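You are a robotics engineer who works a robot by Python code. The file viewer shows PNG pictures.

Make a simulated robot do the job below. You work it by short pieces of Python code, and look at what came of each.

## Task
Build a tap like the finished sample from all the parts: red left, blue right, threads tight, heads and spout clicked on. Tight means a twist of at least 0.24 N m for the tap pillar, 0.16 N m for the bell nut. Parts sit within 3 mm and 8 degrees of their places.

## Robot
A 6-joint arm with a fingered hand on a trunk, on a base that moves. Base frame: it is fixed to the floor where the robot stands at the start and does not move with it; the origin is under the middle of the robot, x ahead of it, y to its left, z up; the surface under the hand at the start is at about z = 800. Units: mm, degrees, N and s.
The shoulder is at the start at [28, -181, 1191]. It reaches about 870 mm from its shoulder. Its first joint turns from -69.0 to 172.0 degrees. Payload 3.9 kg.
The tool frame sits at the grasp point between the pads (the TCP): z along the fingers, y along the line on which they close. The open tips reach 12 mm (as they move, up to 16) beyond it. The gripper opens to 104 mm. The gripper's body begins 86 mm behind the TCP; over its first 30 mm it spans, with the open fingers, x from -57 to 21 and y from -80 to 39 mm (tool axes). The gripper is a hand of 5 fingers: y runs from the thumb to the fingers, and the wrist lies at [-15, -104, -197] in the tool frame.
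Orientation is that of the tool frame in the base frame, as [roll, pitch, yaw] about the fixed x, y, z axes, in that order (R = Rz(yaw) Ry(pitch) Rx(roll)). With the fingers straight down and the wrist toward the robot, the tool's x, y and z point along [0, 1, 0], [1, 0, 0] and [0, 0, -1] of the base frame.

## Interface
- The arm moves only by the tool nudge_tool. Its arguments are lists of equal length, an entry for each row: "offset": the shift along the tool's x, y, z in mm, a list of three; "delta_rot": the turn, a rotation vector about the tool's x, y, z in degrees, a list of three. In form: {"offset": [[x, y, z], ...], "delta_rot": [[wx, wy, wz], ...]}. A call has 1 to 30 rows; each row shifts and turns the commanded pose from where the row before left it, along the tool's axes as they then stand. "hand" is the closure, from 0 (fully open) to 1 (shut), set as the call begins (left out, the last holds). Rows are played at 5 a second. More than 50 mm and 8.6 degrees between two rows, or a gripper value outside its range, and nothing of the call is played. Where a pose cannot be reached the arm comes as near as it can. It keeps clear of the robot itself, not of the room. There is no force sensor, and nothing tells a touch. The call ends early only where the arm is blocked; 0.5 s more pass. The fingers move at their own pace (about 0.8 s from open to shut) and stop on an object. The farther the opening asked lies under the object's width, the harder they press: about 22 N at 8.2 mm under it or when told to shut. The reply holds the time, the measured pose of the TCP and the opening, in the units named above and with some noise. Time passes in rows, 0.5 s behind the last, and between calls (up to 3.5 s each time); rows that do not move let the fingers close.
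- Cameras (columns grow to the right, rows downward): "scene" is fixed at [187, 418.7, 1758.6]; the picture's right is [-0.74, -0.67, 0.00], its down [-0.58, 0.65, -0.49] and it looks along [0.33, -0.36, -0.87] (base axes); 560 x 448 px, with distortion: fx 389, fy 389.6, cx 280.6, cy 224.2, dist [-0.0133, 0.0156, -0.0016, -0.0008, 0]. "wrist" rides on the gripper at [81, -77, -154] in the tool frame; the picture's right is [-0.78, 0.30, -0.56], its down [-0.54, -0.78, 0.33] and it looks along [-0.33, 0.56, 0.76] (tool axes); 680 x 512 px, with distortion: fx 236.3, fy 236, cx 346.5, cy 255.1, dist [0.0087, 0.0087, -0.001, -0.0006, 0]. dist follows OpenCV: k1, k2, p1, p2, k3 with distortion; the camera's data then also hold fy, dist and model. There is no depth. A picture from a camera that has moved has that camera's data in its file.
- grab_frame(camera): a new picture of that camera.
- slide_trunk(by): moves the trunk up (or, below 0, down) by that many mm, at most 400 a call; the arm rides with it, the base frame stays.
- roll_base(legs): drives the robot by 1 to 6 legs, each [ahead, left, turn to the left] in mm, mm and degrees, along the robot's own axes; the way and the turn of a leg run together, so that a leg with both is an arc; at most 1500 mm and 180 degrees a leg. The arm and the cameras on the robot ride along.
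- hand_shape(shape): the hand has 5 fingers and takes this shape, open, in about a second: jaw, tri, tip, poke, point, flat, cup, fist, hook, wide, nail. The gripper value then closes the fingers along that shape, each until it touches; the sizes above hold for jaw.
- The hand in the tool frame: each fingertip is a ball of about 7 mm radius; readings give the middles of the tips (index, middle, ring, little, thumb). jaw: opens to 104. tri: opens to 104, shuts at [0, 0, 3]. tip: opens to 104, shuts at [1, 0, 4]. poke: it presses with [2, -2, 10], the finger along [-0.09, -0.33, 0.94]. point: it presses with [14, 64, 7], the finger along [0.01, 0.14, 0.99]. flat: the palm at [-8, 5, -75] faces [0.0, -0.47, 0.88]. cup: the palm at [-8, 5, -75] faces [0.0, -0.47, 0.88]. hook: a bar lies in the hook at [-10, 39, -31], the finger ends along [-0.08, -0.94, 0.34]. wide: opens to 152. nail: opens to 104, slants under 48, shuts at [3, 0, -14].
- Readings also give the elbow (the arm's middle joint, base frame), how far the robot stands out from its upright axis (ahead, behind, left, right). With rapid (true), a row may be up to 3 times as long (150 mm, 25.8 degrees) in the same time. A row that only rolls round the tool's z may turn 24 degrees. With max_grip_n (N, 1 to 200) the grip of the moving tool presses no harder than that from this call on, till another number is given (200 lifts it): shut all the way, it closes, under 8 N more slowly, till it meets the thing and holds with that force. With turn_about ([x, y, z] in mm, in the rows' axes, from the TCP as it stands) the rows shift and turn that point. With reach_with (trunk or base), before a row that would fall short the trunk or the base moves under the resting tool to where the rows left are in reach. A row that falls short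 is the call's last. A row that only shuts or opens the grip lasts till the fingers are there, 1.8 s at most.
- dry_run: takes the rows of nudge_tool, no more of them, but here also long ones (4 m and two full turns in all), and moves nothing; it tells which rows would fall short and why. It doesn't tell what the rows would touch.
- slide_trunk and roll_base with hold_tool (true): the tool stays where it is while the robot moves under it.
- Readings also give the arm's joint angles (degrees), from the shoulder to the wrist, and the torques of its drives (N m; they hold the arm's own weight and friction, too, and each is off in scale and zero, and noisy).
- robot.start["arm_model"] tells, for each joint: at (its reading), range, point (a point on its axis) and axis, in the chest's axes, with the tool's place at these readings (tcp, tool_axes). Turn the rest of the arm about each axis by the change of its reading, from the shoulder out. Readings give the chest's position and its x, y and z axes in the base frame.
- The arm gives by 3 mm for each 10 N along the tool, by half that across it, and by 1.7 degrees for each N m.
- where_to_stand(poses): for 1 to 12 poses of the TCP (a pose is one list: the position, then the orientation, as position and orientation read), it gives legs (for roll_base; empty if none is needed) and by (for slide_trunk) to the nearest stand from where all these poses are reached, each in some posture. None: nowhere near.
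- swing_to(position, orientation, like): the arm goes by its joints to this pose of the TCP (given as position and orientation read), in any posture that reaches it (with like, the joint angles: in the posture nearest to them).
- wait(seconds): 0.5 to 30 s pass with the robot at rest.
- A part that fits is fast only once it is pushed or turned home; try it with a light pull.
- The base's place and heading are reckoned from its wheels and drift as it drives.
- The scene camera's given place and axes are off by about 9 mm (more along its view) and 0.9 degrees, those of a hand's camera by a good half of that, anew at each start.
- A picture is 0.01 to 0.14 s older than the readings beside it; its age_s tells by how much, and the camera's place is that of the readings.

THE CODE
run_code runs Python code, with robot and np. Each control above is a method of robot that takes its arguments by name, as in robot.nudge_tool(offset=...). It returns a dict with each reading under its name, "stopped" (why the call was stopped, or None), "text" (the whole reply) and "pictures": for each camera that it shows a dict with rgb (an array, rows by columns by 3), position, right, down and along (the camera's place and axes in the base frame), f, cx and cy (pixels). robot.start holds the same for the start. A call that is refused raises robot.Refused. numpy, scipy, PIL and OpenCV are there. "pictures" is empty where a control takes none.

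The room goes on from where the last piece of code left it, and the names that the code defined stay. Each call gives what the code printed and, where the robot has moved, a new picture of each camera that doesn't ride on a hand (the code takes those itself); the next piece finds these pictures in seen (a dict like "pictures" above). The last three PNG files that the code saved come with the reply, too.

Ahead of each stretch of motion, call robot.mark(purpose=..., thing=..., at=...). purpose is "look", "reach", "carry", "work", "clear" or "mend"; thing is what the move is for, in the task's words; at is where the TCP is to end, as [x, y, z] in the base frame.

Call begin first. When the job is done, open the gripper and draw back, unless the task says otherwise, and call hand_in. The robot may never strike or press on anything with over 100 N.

Request:
begin()

```text
The code runs in /workdir/runs/start0.
time_s: 0.0
position: [385.1, -238.4, 1064.3]
orientation: [-179.8, -0.1, 90.0]
width: 103.5
shape: jaw
fingertips: [[6.2, 58.3, 3.1], [-11.1, 59.2, 3.3], [-28.8, 59.1, 0.5], [-42.1, 56.8, -18.7], [0.3, -59.1, 2.4]]
joint angles: [42.2, 50.7, 0.0, 131.2, -121.0, 115.7, -145.7]
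joint torques: [10.47, 7.11, 0.35, 0.0, 0.09, -0.6, -0.03]
elbow: [183.5, -434.0, 1045.5]
trunk travel left (down, up): [-297.0, 160.0]
robot x, y, heading: [-1.2, 3.0, 0.1]
stands out: [460.0, 284.0, 284.0, 521.0]
chest position: [-12.0, -4.0, 1192.8]
chest axes: [[0.9976, 0.0002, -0.0699], [0.0, 1.0, 0.0032], [0.0699, -0.0032, 0.9976]]
at 0 s; pictures: scene
```

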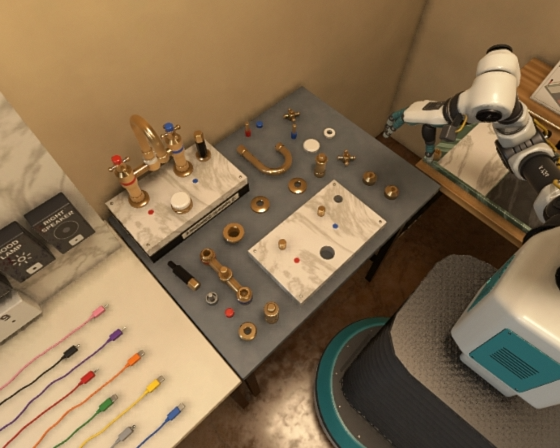

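```python
import numpy as np, cv2, json
from PIL import Image
print({k:v for k,v in robot.start.items() if k not in('pictures',)})
p=robot.start['pictures']
for k,v in p.items(): print(k,{a:b for a,b in v.items() if a!='rgb'})
s=robot.grab_frame(camera='scene'); w=robot.grab_frame(camera='wrist')
print(s['text']); print(w['text'])
S=s['pictures']['scene']; W=w['pictures']['wrist']
print({a:b for a,b in W.items() if a!='rgb'})
Image.fromarray(W['rgb']).resize((1360,1024),Image.LANCZOS).save('w.png')
Image.fromarray(S['rgb'][70:370,90:450]).resize((1440,1200),Image.LANCZOS).save('s.png')
```

```text
{'stopped': None, 'text': 'time_s: 0.0\nposition: [385.1, -238.4, 1064.3]\norientation: [-179.8, -0.1, 90.0]\nwidth: 103.5\nshape: jaw\nfingertips: [[6.2, 58.3, 3.1], [-11.1, 59.2, 3.3], [-28.8, 59.1, 0.5], [-42.1, 56.8, -18.7], [0.3, -59.1, 2.4]]\njoint angles: [42.2, 50.7, 0.0, 131.2, -121.0, 115.7, -145.7]\njoint torques: [10.47, 7.11, 0.35, 0.0, 0.09, -0.6, -0.03]\nelbow: [183.5, -434.0, 1045.5]\ntrunk travel left (down, up): [-297.0, 160.0]\nrobot x, y, heading: [-1.2, 3.0, 0.1]\nstands out: [460.0, 284.0, 284.0, 521.0]\nchest position: [-12.0, -4.0, 1192.8]\nchest axes: [[0.9976, 0.0002, -0.0699], [0.0, 1.0, 0.0032], [0.0699, -0.0032, 0.9976]]', 'time_s': 0.0, 'position': [385.1, -238.4, 1064.3], 'orientation': [-179.8, -0.1, 90.0], 'width': 103.5, 'shape': 'jaw', 'fingertips': [[6.2, 58.3, 3.1], [-11.1, 59.2, 3.3], [-28.8, 59.1, 0.5], [-42.1, 56.8, -18.7], [0.3, -59.1, 2.4]], 'joint angles': [42.2, 50.7, 0.0, 131.2, -121.0, 115.7, -145.7], 'joint torques': [10.47, 7.11, 0.35, 0.0, 0.09, -0.6, -0.03], 'elbow': [183.5, -434.0, 1045.5], 'trunk travel left (down, up)': [-297.0, 160.0], 'robot x, y, heading': [-1.2, 3.0, 0.1], 'stands out': [460.0, 284.0, 284.0, 521.0], 'chest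 position': [-12.0, -4.0, 1192.8], 'chest axes': [[0.9976, 0.0002, -0.0699], [0.0, 1.0, 0.0032], [0.0699, -0.0032, 0.9976]], 'arm_model': {'at': [42.16, 50.69, 0.0, 131.2, -120.96, 115.71, -145.68], 'range': [[-66.0, 170.0], [-23.0, 147.0], [0.0, 0.0], [2.0, 144.0], [-164.0, 164.0], [-115.0, 115.0], [-172.0, 172.0]], 'point': [[38.8, -107.8, 1.4], [38.8, -177.5, 1.6], [81.0, -254.5, -44.8], [201.7, -434.0, -132.8], [252.7, -401.8, -51.2], [283.5, -245.3, 93.2], [319.6, -245.6, 51.7]], 'axis': [[-0.0002, -1.0, 0.0032], [-0.7406, -0.002, -0.6719], [0.0, 0.0, 0.0], [-0.5201, -0.6315, 0.5751], [0.277, 0.5122, 0.813], [-0.4253, 0.8241, -0.3742], [0.6561, -0.0041, -0.7546]], 'slides': [False, False, False, False, False, False, False], 'tcp': [401.5, -231.3, -96.3], 'tool_axes': [[0.0003, 1.0, -0.0052], [0.9976, 0.0001, 0.0698], [0.0698, -0.0052, -0.9975]]}}
scene {'position': array([ 187. ,  418.7, 1758.6]), 'right': array([-0.7428, -0.6695,  0.    ]), 'down': array([-0.5848,  0.6488, -0.487 ]), 'along': array([ 0.326 , -0.3617, -0.8734]), 'f': 389.0, 'cx': 280.6, 'cy': 224.2, 'fy': 389.6, 'dist': array([-0.0133,  0.0156, -0.0016, -0.0008,  0.    ]), 'model': 'radial', 'age_s': 0.051}
wrist {'position': array([ 307. , -157.5, 1219.5]), 'right': array([ 0.2977, -0.7764,  0.5555]), 'down': array([-0.7762, -0.5357, -0.3326]), 'along': array([ 0.5558, -0.332 , -0.7622]), 'f': 236.3, 'cx': 346.5, 'cy': 255.1, 'fy': 236.0, 'dist': array([ 0.0087,  0.0087, -0.001 , -0.0006,  0.    ]), 'model': 'radial', 'age_s': 0.03}
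taken
taken
{'position': array([ 307. , -157.5, 1219.5]), 'right': array([ 0.2977, -0.7764,  0.5555]), 'down': array([-0.7762, -0.5357, -0.3326]), 'along': array([ 0.5558, -0.332 , -0.7622]), 'f': 236.3, 'cx': 346.5, 'cy': 255.1, 'fy': 236.0, 'dist': array([ 0.0087,  0.0087, -0.001 , -0.0006,  0.    ]), 'model': 'radial', 'age_s': 0.03}
at 0 s; pictures: w.png, s.png
```

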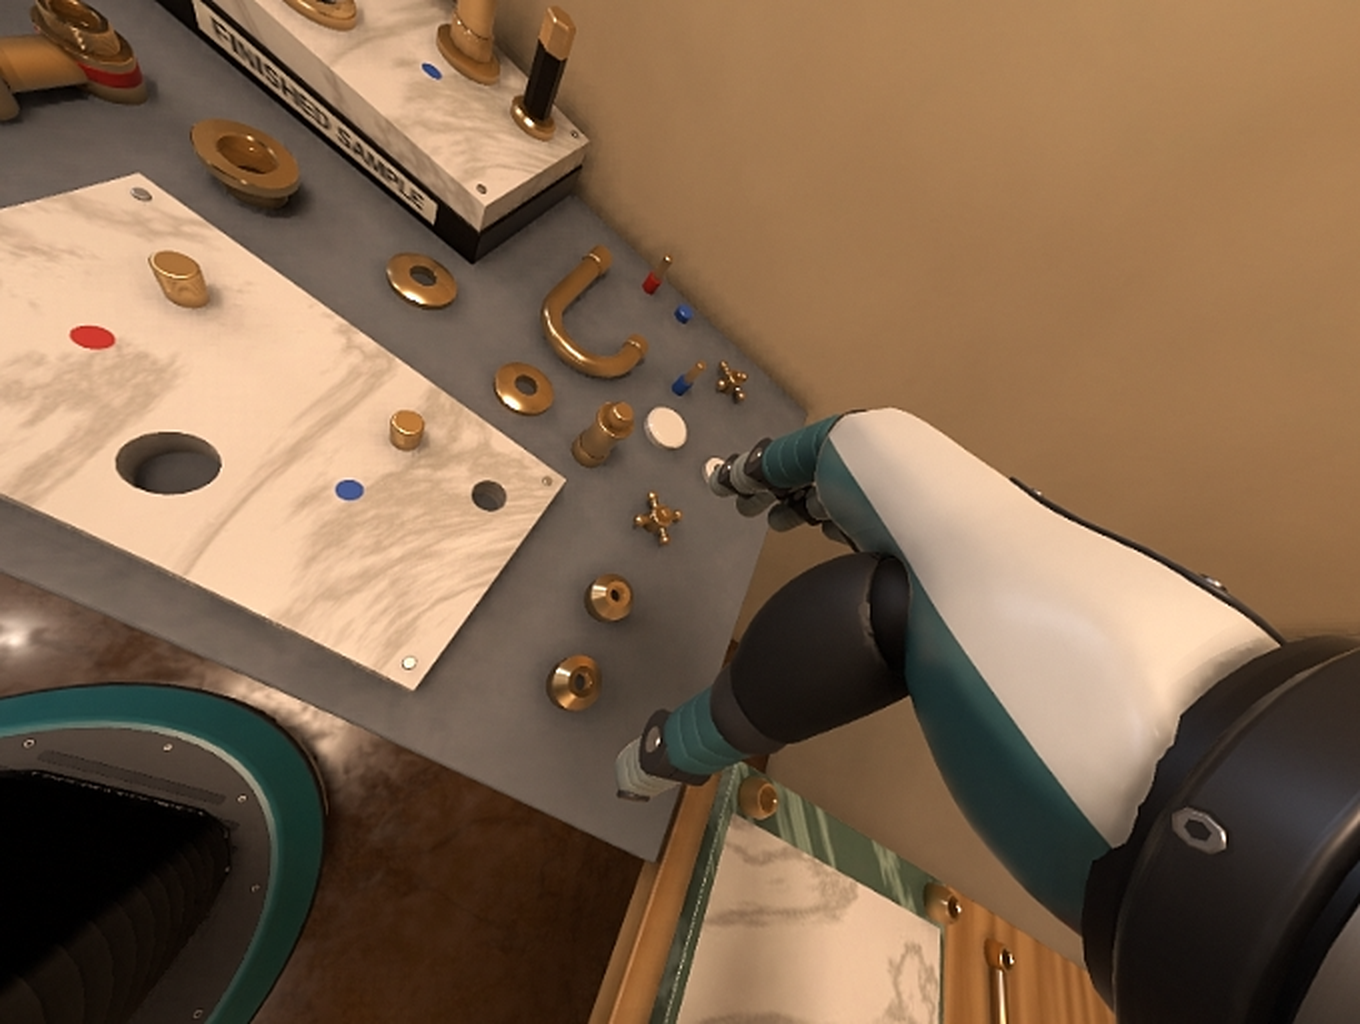

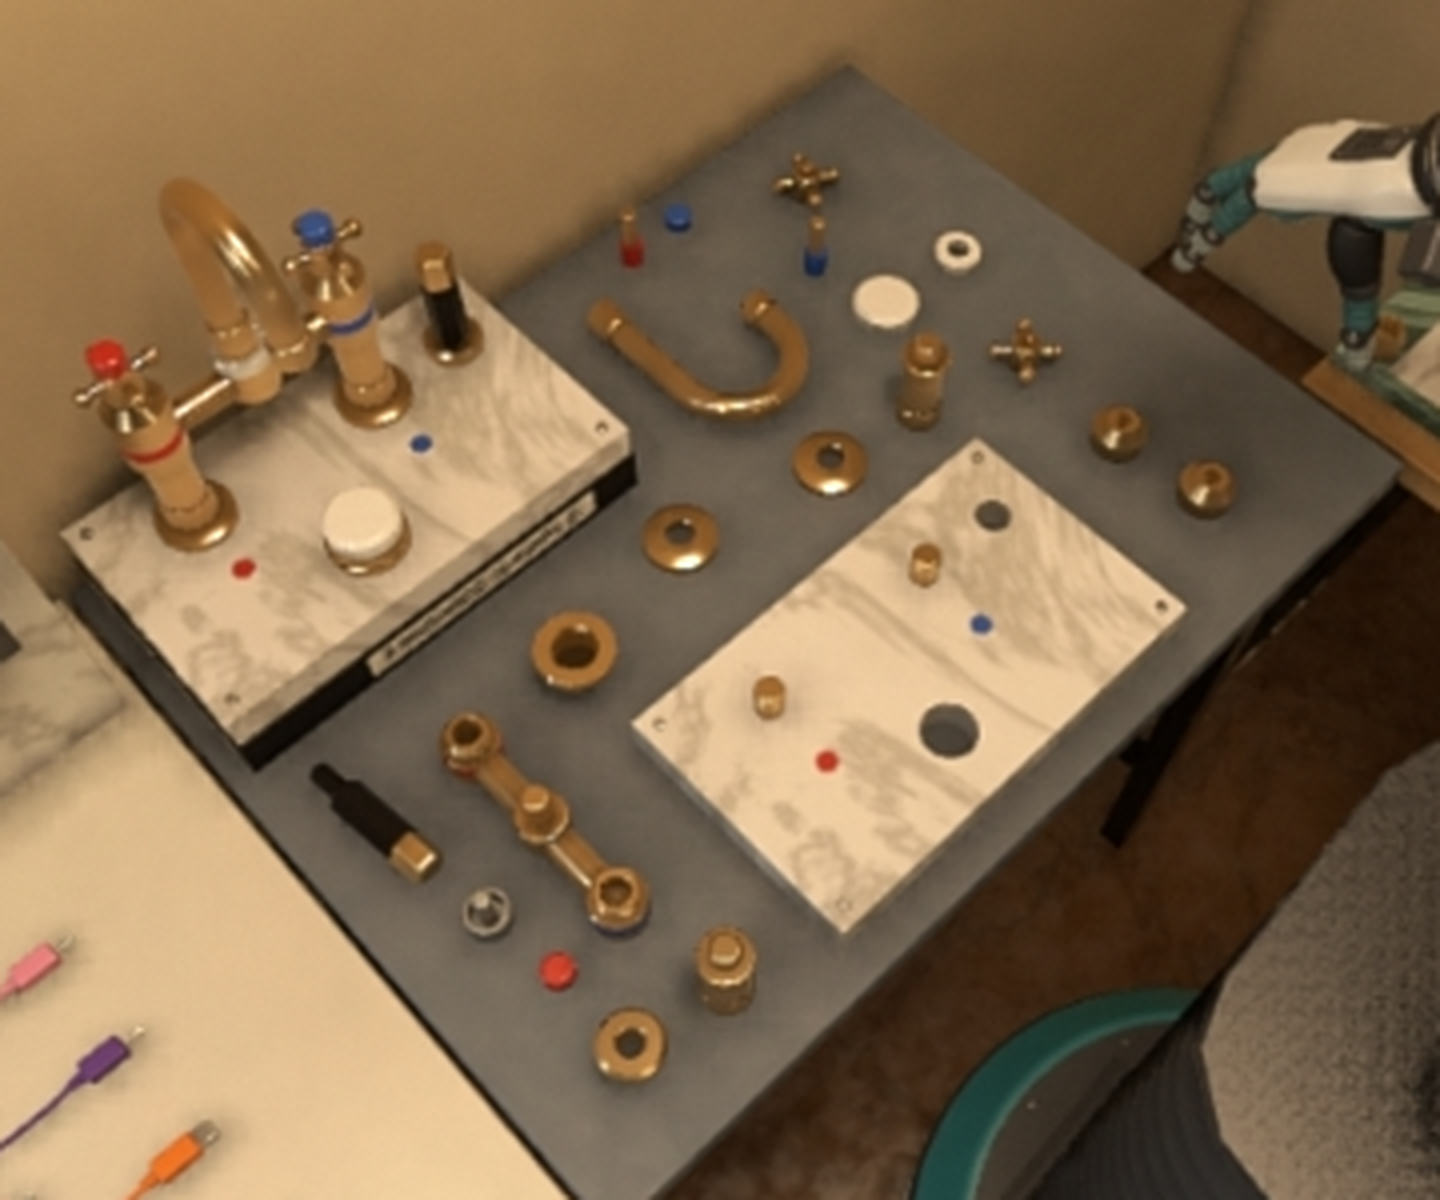

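```python
from scipy.spatial.transform import Rotation as Rot
import pickle, os
def grab(cam,n=8):
    acc=None
    for i in range(n):
        r=robot.grab_frame(camera=cam)
        P=r['pictures'][cam]
        acc=P['rgb'].astype(np.float32) if acc is None else acc+P['rgb']
    P=dict(P); P['rgb']=acc/n
    return P
def crop(P,x0,y0,x1,y1,sc,name,gamma=1.0,grid=0):
    im=np.clip(P['rgb'][y0:y1,x0:x1],0,255).astype(np.float32)
    im=cv2.resize(im,None,fx=sc,fy=sc,interpolation=cv2.INTER_CUBIC)
    im=(np.clip(im,0,255)/255)**gamma*255
    im=np.ascontiguousarray(im.astype(np.uint8))
    if grid:
        for x in range((x0//grid+1)*grid,x1,grid):
            X=int((x-x0+0.5)*sc); cv2.line(im,(X,0),(X,8),(0,255,0),1); cv2.putText(im,str(x),(X-12,20),0,0.4,(0,255,0),1)
        for y in range((y0//grid+1)*grid,y1,grid):
            Y=int((y-y0+0.5)*sc); cv2.line(im,(0,Y),(8,Y),(0,255,0),1); cv2.putText(im,str(y),(10,Y+4),0,0.4,(0,255,0),1)
    if name: Image.fromarray(im).save(name)
    return im
S0=grab('scene',24); W0=grab('wrist',16)
r=robot.grab_frame(camera='wrist'); print(r.keys())
crop(S0,100,105,250,255,8,'a.png',0.8,10)
crop(S0,160,215,300,355,8,'b.png',0.8,10)
crop(W0,180,100,400,370,5,'c.png',0.8,20)
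```

```text
dict_keys(['stopped', 'text', 'taken', 'pictures'])
at 0 s; pictures: a.png, b.png, c.png
```

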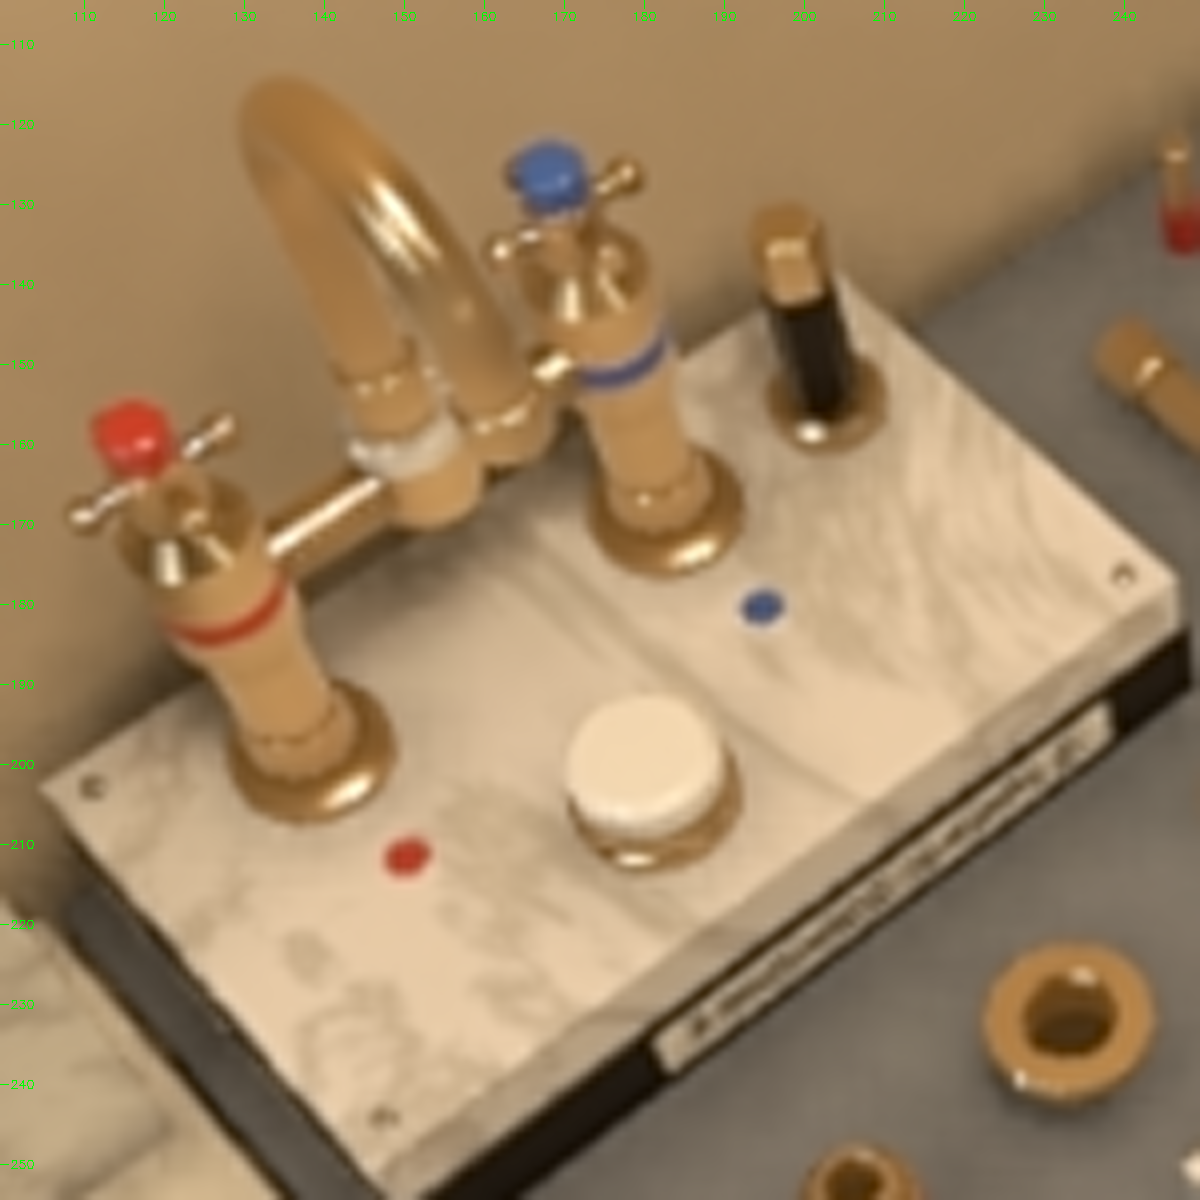

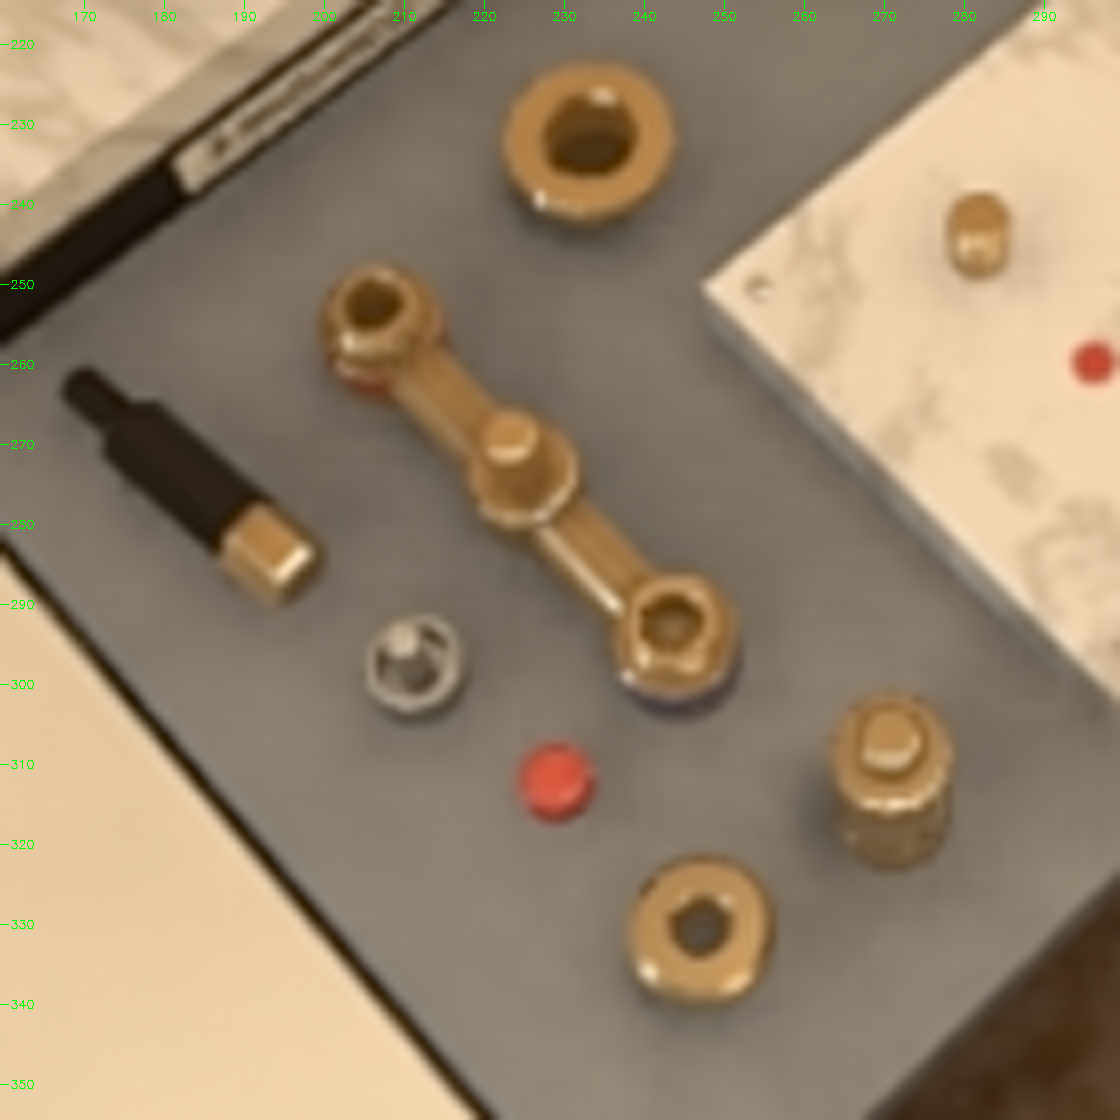

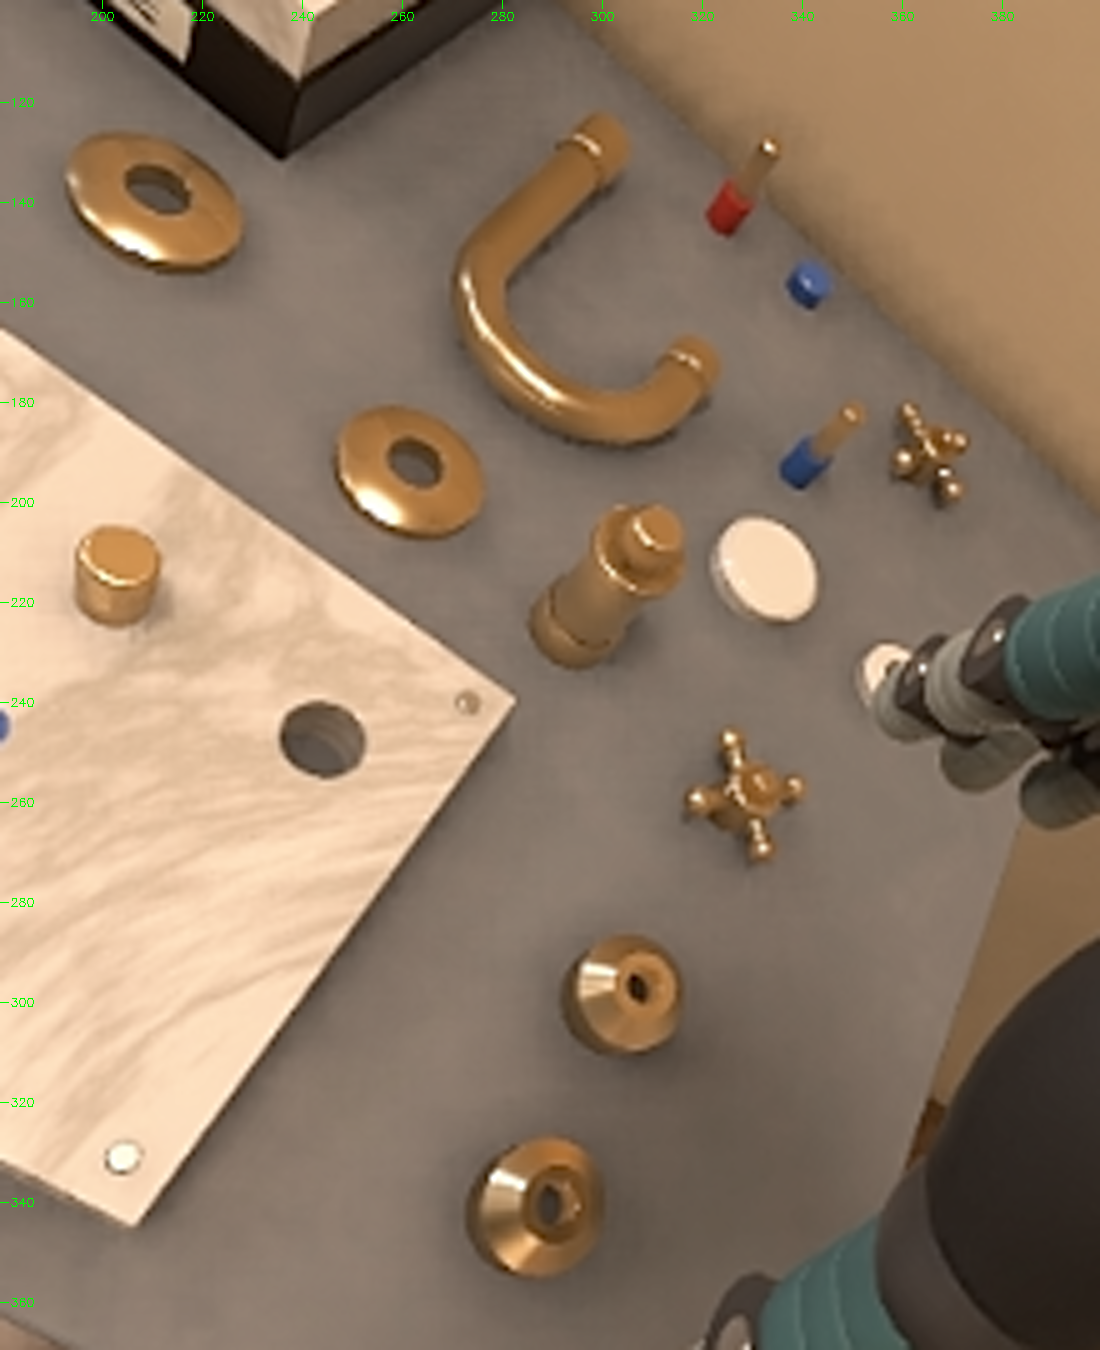

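```python
def camR(P): return np.stack([P['right'],P['down'],P['along']],1)  # cam->base
def Kmat(P): return np.array([[P['f'],0,P['cx']],[0,P['fy'],P['cy']],[0,0,1.]])
def ray(P,uv):
    n=cv2.undistortPoints(np.array(uv,float).reshape(-1,1,2),Kmat(P),np.array(P['dist'],float)).reshape(-1,2)
    d=np.c_[n,np.ones(len(n))]@camR(P).T
    d/=np.linalg.norm(d,axis=1)[:,None]
    return d[0] if np.ndim(uv)==1 else d
def proj(P,X):
    X=np.array(X,float); c=(X.reshape(-1,3)-P['position'])@camR(P)
    x=c[:,0]/c[:,2]; y=c[:,1]/c[:,2]; k1,k2,p1,p2,k3=P['dist']; r2=x*x+y*y
    f=1+k1*r2+k2*r2*r2+k3*r2**3
    xd=x*f+2*p1*x*y+p2*(r2+2*x*x); yd=y*f+p1*(r2+2*y*y)+2*p2*x*y
    uv=np.c_[P['f']*xd+P['cx'],P['fy']*yd+P['cy']]
    return uv[0] if X.ndim==1 else uv
def onz(P,uv,z):
    d=ray(P,uv); 
    if d.ndim==1: return P['position']+d*(z-P['position'][2])/d[2]
    return P['position']+d*((z-P['position'][2])/d[:,2])[:,None]
def tri(obs):
    A=np.zeros((3,3));b=np.zeros(3)
    for P,uv in obs:
        d=ray(P,uv);M=np.eye(3)-np.outer(d,d);A+=M;b+=M@P['position']
    X=np.linalg.solve(A,b)
    return X,[np.round(proj(P,X)-uv,1) for P,uv in obs]
np.set_printoptions(precision=2,suppress=True,linewidth=160)
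crop(S0,230,95,410,245,7,'a.png',0.8,10)
crop(S0,240,170,400,310,7,'b.png',0.8,10)
crop(W0,0,0,300,360,4,'c.png',0.8,20)
```

```text
at 0 s; pictures: a.png, b.png, c.png
```

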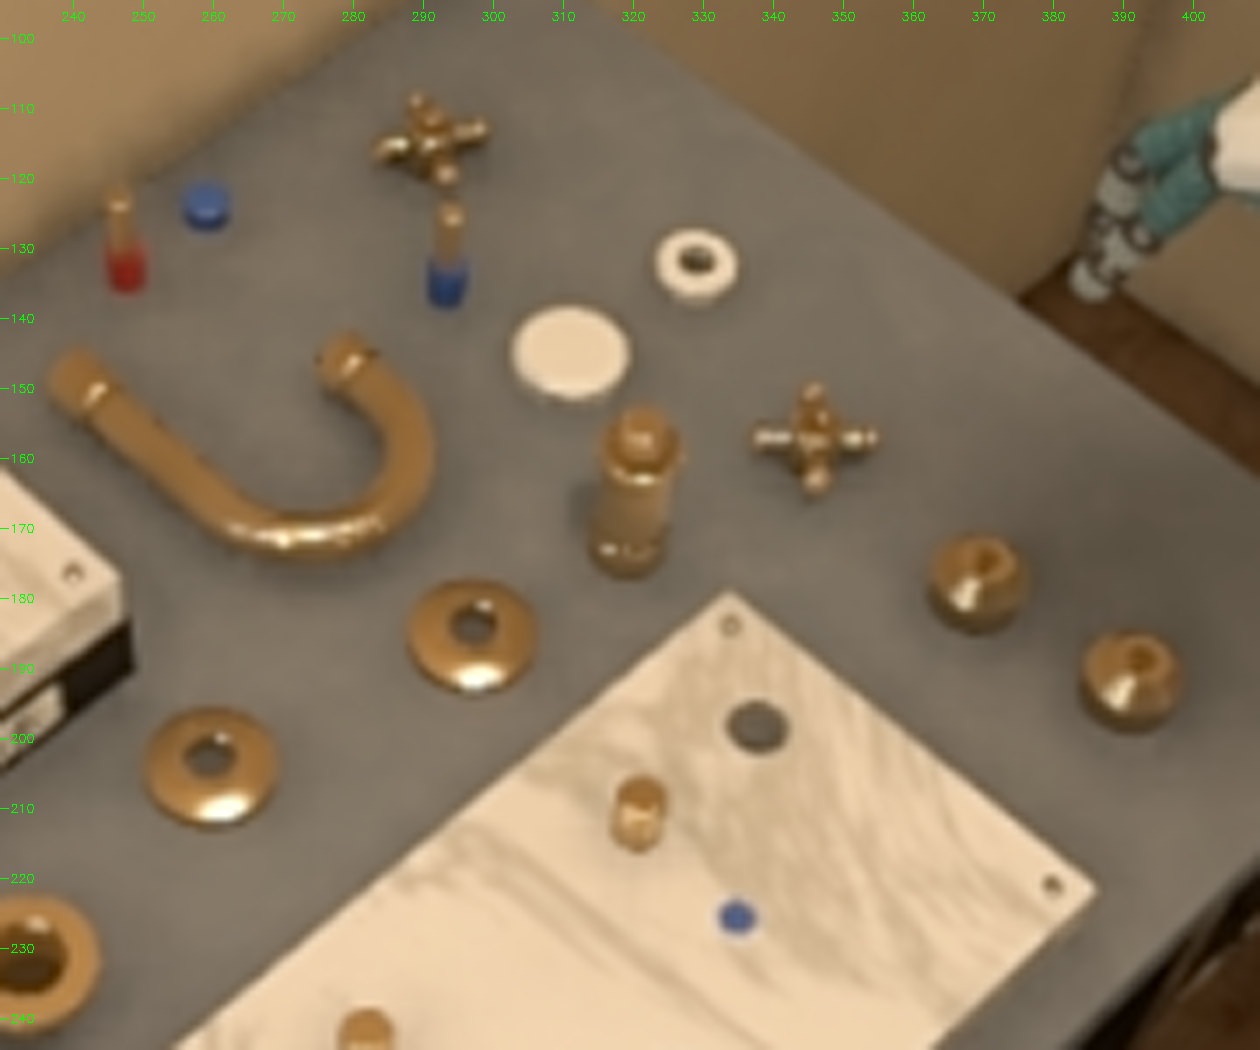

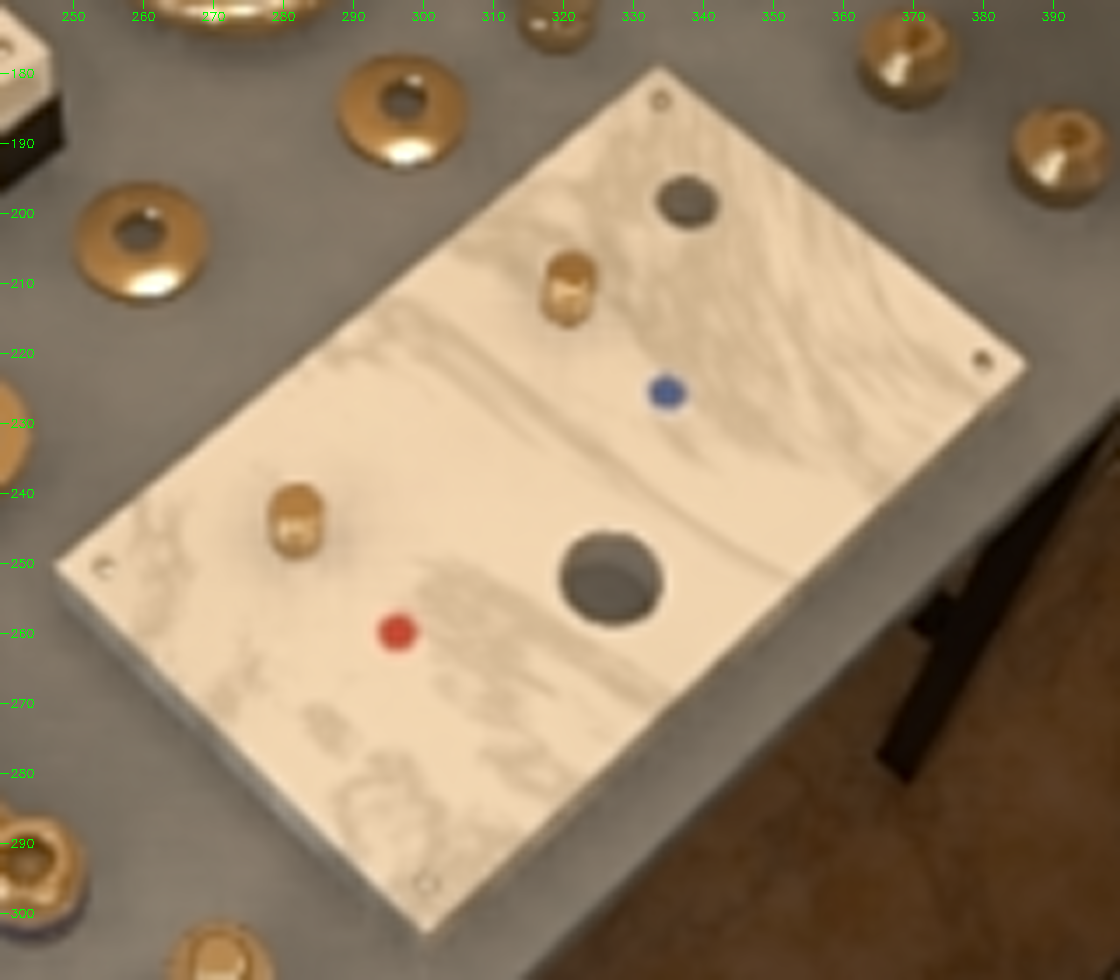

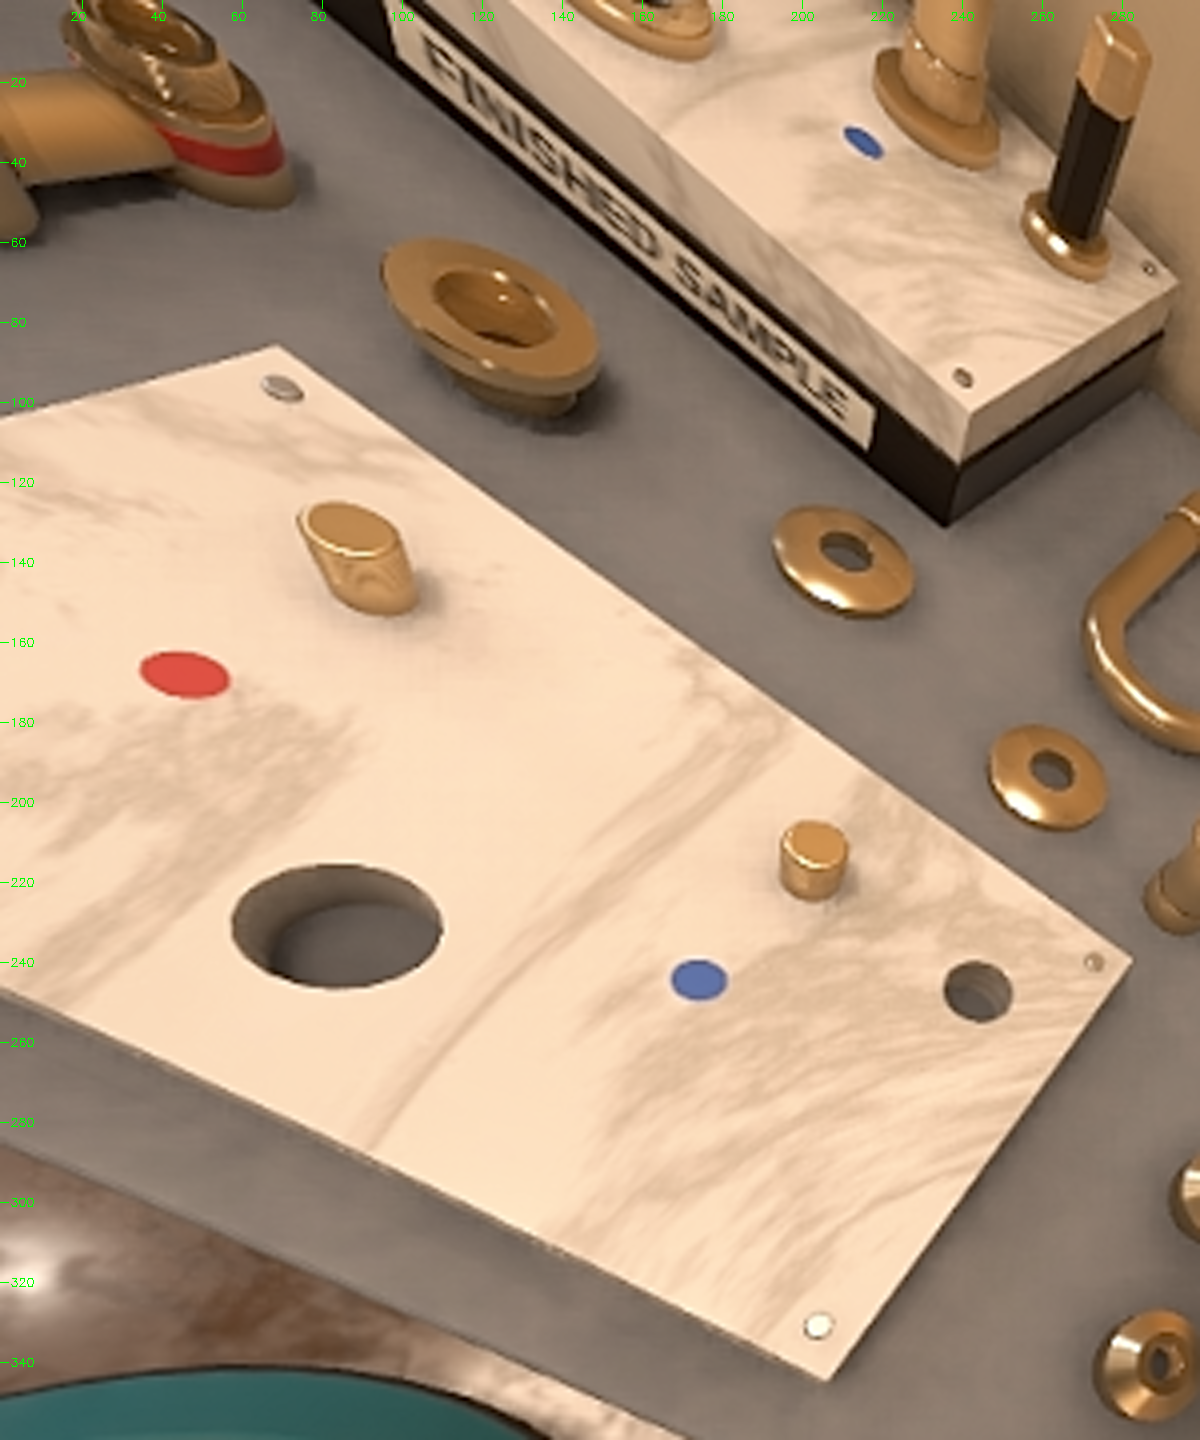

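```python
def px(x0,y0,sc): return lambda X,Y: np.array([x0+(X+.5)/sc-.5,y0+(Y+.5)/sc-.5])
sa=px(230,95,7); sb=px(240,170,7); wc=px(0,0,4); wd=px(180,100,5); ss=px(100,105,8); sl=px(160,215,8)
L={
'reddot':(sb(397,632),wc(185,674)),
'bluedot':(sb(667,392),wc(699,979)),
'drain':(sb(611,579),wc(337,926)),
'shole':(sb(688,201),wc(978,991)),
'cFL':(sb(54,566),wc(277,345)),
'cFR':(sb(660,65),wc(1132,960)),
'cNR':(sb(1029,365),wc(828,1381)),
'sFL':(sb(104,566),wc(282,388)),
'sFR':(sb(661,100),wc(1094,962)),
'sNR':(sb(982,360),wc(818,1325)),
'studL':(sb(297,507),wc(349,528)),
'studR':(sb(571,272),wc(814,844)),
'ros1':(sa(210,752),wc(846,551)),
'ros2':(sa(474,622),wc(1052,770)),
'bluecap':(sa(207,202),wd(812,279)),
'plug':(sa(571,350),wd(768,567)),
'pil1':(sa(643,422),wd(657,527)),
'bell1':(sa(985,561),wd(643,985)),
'bell2':(sa(1140,660),wd(554,1205)),
'head1':(sa(818,412),wd(760,785)),
'redstem':(sa(118,197),wd(770,147)),
'bluestem':(sa(452,208),wd(853,413)),
'flange':(sl(590,135),wc(495,308)),
'smp_blue':(ss(762,607),wc(863,142)),
'smp_sNR':(ss(1123,573),wc(962,377)),
'smp_cNR':(ss(1178,578),wc(972,412)),
}
for k,(a,b) in L.items():
    X,e=tri([(S0,a),(W0,b)]); print(k,X,e)
```

```text
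reddot [439.69  82.59 824.66] [array([-1.5, -1.7]), array([-4.9,  3.1])]
bluedot [430.58 -69.16 819.08] [array([-1.6, -1.9]), array([-3.7,  3.6])]
drain [394.17  10.67 820.41] [array([-1.4, -1.4]), array([-3.8,  3.3])]
shole [ 480.72 -147.35  819.33] [array([-1.5, -2.5]), array([-3.8,  3.4])]
cFL [553.74 148.73 827.82] [array([-1.3, -2.2]), array([-5. ,  2.5])]
cFR [ 530.58 -192.71  823.98] [array([-1.1, -2.9]), array([-4.2,  3. ])]
cNR [ 332.02 -185.21  799.49] [array([-1.6, -0.9]), array([-1.8,  3.6])]
sFL [539.49 136.44 828.96] [array([-1.4, -2.2]), array([-5.1,  2.6])]
sFR [ 519.71 -179.31  822.58] [array([-1.2, -2.9]), array([-4.2,  3.1])]
sNR [ 346.63 -171.2   805.13] [array([-1.5, -1. ]), array([-2. ,  3.4])]
studL [494.08  78.47 853.57] [array([-1.5, -2.3]), array([-5.5,  3.2])]
studR [484.83 -72.08 849.58] [array([-1.5, -2.4]), array([-4.3,  3.4])]
ros1 [640.94   9.38 813.17] [array([-0.9, -2.3]), array([-3.5,  2. ])]
ros2 [ 604.72 -114.83  811.63] [array([-0.9, -2.8]), array([-3.9,  2.3])]
bluecap [ 845.1  -208.58  821.76] [array([ 0.2, -3.1]), array([-3.6,  1.1])]
plug [ 666.58 -256.21  817.37] [array([-0.1, -3.2]), array([-4.1,  1.6])]
pil1 [ 585.34 -195.92  887.57] [array([-0.4, -3.3]), array([-4.9,  2.3])]
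bell1 [ 465.39 -289.98  805.7 ] [array([-1.5, -2.9]), array([-3.9,  3.7])]
bell2 [ 388.29 -304.44  782.22] [array([-1.7, -1.4]), array([-1.9,  3.6])]
head1 [ 557.8  -291.63  828.8 ] [array([-0.5, -2.9]), array([-3.9,  2. ])]
redstem [ 846.7  -155.68  862.83] [array([ 0.1, -2.7]), array([-3.3,  1. ])]
bluestem [ 730.96 -248.26  865.67] [array([ 0.2, -2.8]), array([-3.7,  1. ])]
flange [620.57 133.65 830.97] [array([-1.1, -2.4]), array([-4.4,  2.2])]
smp_blue [794.87 103.83 874.45] [array([-0.6, -2.7]), array([-3.8,  1.7])]
smp_sNR [712.45   8.75 874.19] [array([-0.6, -2.9]), array([-4.1,  1.9])]
smp_cNR [698.    -3.65 873.45] [array([-0.7, -3.2]), array([-4.6,  2.2])]
at 0 s; pictures: none, as the robot has not moved
```

```python
from scipy.optimize import least_squares
AM=robot.start['arm_model']
JI=[0,1,3,4,5,6]
q0=np.array(AM['at'])[JI]; AX=np.array(AM['axis'])[JI]; AX/=np.linalg.norm(AX,axis=1)[:,None]; PT=np.array(AM['point'])[JI]
RNG=np.array(AM['range'])[JI]
T0p=np.array(AM['tcp']); T0R=Rot.from_matrix(np.array(AM['tool_axes']).T).as_matrix()
def rod(a,t):
    K=np.array([[0,-a[2],a[1]],[a[2],0,-a[0]],[-a[1],a[0],0]]);return np.eye(3)+np.sin(t)*K+(1-np.cos(t))*K@K
def fk(q,jac=False):
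    R=np.eye(3);t=np.zeros(3);ax=[];pt=[]
    for i in range(6):
        ax.append(R@AX[i]);pt.append(R@PT[i]+t)
        Ri=rod(AX[i],np.radians(q[i]-q0[i])); t=t+R@(PT[i]-Ri@PT[i]); R=R@Ri
    p=R@T0p+t; Rt=R@T0R
    if jac:
        J=np.array([np.r_[np.cross(a,p-b),a*200] for a,b in zip(ax,pt)]).T
        return p,Rt,J,pt
    return p,Rt
def ik(p,R,q,chest,it=40,lim=True):
    cp,cR=chest; p=cR.T@(np.array(p)-cp); R=cR.T@R; q=np.array(q,float)
    for i in range(it):
        pp,RR,J,_=fk(q,True)
        e=np.r_[p-pp,Rot.from_matrix(R@RR.T).as_rotvec()*200]
        if np.linalg.norm(e)<0.2: break
        dq=np.degrees(np.linalg.solve(J.T@J+25*np.eye(6),J.T@e))
        m=np.abs(dq).max()
        if m>20:dq*=20/m
        q=q+dq
        if lim:q=np.clip(q,RNG[:,0],RNG[:,1])
    return q,np.linalg.norm(e)
def Rdown(yaw): return Rot.from_euler('xyz',[180,0,yaw],degrees=True).as_matrix()
def chest_of(r): return np.array(r['chest position']),np.array(r['chest axes']).T
CH0=chest_of(robot.start)
PARTS={'studL':(492,78,850),'studR':(483,-72,850),'topL':(492,78,980),'topR':(483,-72,980),'drain':(394,10,830),'shole':(480,-147,830),
'ros1':(641,9,808),'ros2':(605,-115,808),'pil1':(585,-196,860),'bell1':(465,-290,815),'bell2':(388,-304,815),'head1':(558,-292,820),'plug':(667,-256,808),'bluecap':(845,-208,808),'redcart':(847,-156,830),'bluecart':(731,-248,830),'flange':(620,134,820)}
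for k,uv,z in [('pil2',sl(890,740),880),('holder',sl(700,925),815),('redcap',sl(557,778),812),('strainer',sl(413,662),810),('brR',sl(372,305),850),('brB',sl(670,622),850),('brC',sl(512,432),860),('sprayA',sl(78,382),812),('sprayB',sl(295,578),812),('head2',sa(430,118),825),('ring',sa(697,260),812),('spA',sa(65,365),812),('spB',sa(335,345),812),('spC',sa(370,525),812)]:
    PARTS[k]=tuple(onz(S0,uv,z)); print(k,onz(S0,uv,z))
def yawrange(p,ch,step=10,qs=None):
    ok=[]
    for sgn in (1,-1):
        q=q0.copy() if qs is None else qs.copy()
        for y in range(90,90+sgn*200,sgn*step):
            q,e=ik(p,Rdown(y),q,ch)
            if e<1: ok.append(y)
    return sorted(set(ok))
for k,p in PARTS.items():
    print(k,np.round(p),yawrange(p,CH0))
```

```text
pil2 [384.91 232.89 880.  ]
holder [403.32 299.57 815.  ]
redcap [468.65 296.45 812.  ]
strainer [529.82 300.56 810.  ]
brR [612.34 232.92 850.  ]
brB [466.48 244.39 850.  ]
brC [543.28 235.34 860.  ]
sprayA [681.6  309.35 812.  ]
sprayB [577.54 307.03 812.  ]
head2 [ 792.81 -304.47  825.  ]
ring [ 651.72 -329.9   812.  ]
spA [823.15 -91.85 812.  ]
spB [ 741.2  -181.33  812.  ]
spC [ 662.52 -117.17  812.  ]
studL [492  78 850] []
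studR [483 -72 850] []
topL [492  78 980] []
topR [483 -72 980] []
drain [394  10 830] []
shole [ 480 -147  830] []
ros1 [641   9 808] []
ros2 [ 605 -115  808] []
pil1 [ 585 -196  860] []
bell1 [ 465 -290  815] [70, 80, 90]
bell2 [ 388 -304  815] [60, 70, 80, 90, 100]
head1 [ 558 -292  820] [80]
plug [ 667 -256  808] []
bluecap [ 845 -208  808] []
redcart [ 847 -156  830] []
bluecart [ 731 -248  830] []
flange [620 134 820] []
pil2 [385. 233. 880.] []
holder [403. 300. 815.] []
redcap [469. 296. 812.] []
strainer [530. 301. 810.] []
brR [612. 233. 850.] []
brB [466. 244. 850.] []
brC [543. 235. 860.] []
sprayA [682. 309. 812.] []
sprayB [578. 307. 812.] []
head2 [ 793. -304.  825.] []
ring [ 652. -330.  812.] []
spA [823. -92. 812.] []
spB [ 741. -181.  812.] []
spC [ 663. -117.  812.] []
at 0 s; pictures: none, as the robot has not moved
```

```python
p,R=fk(q0); print(CH0[0]+CH0[1]@p, CH0[1]@R)
rng=np.random.default_rng(0)
def ikall(p,R,ch,n=25,lim=True):
    sols=[]
    for i in range(n):
        q,e=ik(p,R,rng.uniform(RNG[:,0],RNG[:,1]),ch,it=60,lim=lim)
        if e<1:
            if not lim: q=(q+180)%360-180
            if not any(np.abs(q-s).max()<3 for s in sols): sols.append(q)
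    return sols
for y in range(-180,180,30):
    print(y,[np.round(s) for s in ikall((483,-72,850),Rdown(y),CH0)])
print(robot.where_to_stand(poses=[[483,-72,850,180,0,90]])['text'])
print(robot.dry_run(offset=[[166,98,214]],delta_rot=[[0,0,0]])['text'])
```

```text
[ 381.81 -234.91 1067.93] [[-0.  1. -0.]
 [ 1.  0. -0.]
 [-0. -0. -1.]]
-180 [array([  35.,    6.,   82., -135.,  108.,  103.])]
-150 []
-120 []
-90 []
-60 []
-30 []
0 []
30 []
60 []
90 []
120 [array([  20.,    3.,  109., -159.,   92.,  157.])]
150 [array([  26.,  -14.,  108.,   18., -108.,  -48.]), array([  26.,    7.,   96., -141.,   97.,  131.])]
legs: [[0.0, 75.0, 0.0]]
by: -100.0
would fall short: row 1 (row 1: joint 5 at its end (1 is at the shoulder); short by 264.0 mm and 0.0 degrees; no clear posture reaches the last pose from here; it does with the base 0.0 mm ahead and 100.0 to the left; it does with the tool turned by [15.0, 0.0, 0.0] degrees about the base axes; with reach_with the robot looks for a place from which the rows are in reach)
fingertips at the last pose, as now bent (base frame): [[540.0, -64.0, 850.0], [541.0, -81.0, 849.0], [541.0, -98.0, 853.0], [539.0, -113.0, 872.0], [423.0, -70.0, 851.0]]
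at 0 s; pictures: scene
```

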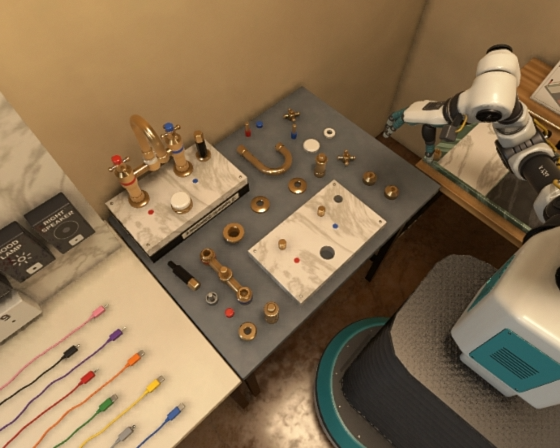

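```python
for k,uv in [('FR',(302,86)),('NR',(440,187)),('NL',(243,380)),('FL',(106,218))]:
    print(k,onz(S0,np.array(uv,float),800))
print('leg',onz(S0,np.array((367.,280)),0), onz(S0,np.array((243.,407)),0))
crop(S0,220,150,560,448,4,'a.png',0.6,20)
# analytic-like fast IK: wrist point decoupling
print(PT,AX)
# wrist centre check
def linedist(i,j):
    n=np.cross(AX[i],AX[j]);return abs((PT[j]-PT[i])@n)/np.linalg.norm(n)
print([round(linedist(i,i+1),1) for i in range(5)],linedist(3,5))
print([round(np.degrees(np.arccos(AX[i]@AX[i+1])),1) for i in range(5)])
```

```text
FR [ 860.72 -441.45  800.  ]
NR [ 275.84 -391.19  800.  ]
NL [333.36 385.97 800.  ]
FL [927.53 340.03 800.  ]
leg [ 330.06 -359.7     0.  ] [382.05 432.86   0.  ]
[[  38.8 -107.8    1.4]
 [  38.8 -177.5    1.6]
 [ 201.7 -434.  -132.8]
 [ 252.7 -401.8  -51.2]
 [ 283.5 -245.3   93.2]
 [ 319.6 -245.6   51.7]] [[-0.   -1.    0.  ]
 [-0.74 -0.   -0.67]
 [-0.52 -0.63  0.58]
 [ 0.28  0.51  0.81]
 [-0.43  0.82 -0.37]
 [ 0.66 -0.   -0.75]]
[np.float64(0.0), np.float64(330.9), np.float64(29.9), np.float64(0.0), np.float64(0.0)] 61.75311309225059
[np.float64(90.0), np.float64(90.0), np.float64(90.0), np.float64(90.0), np.float64(90.0)]
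at 0 s; pictures: a.png
```

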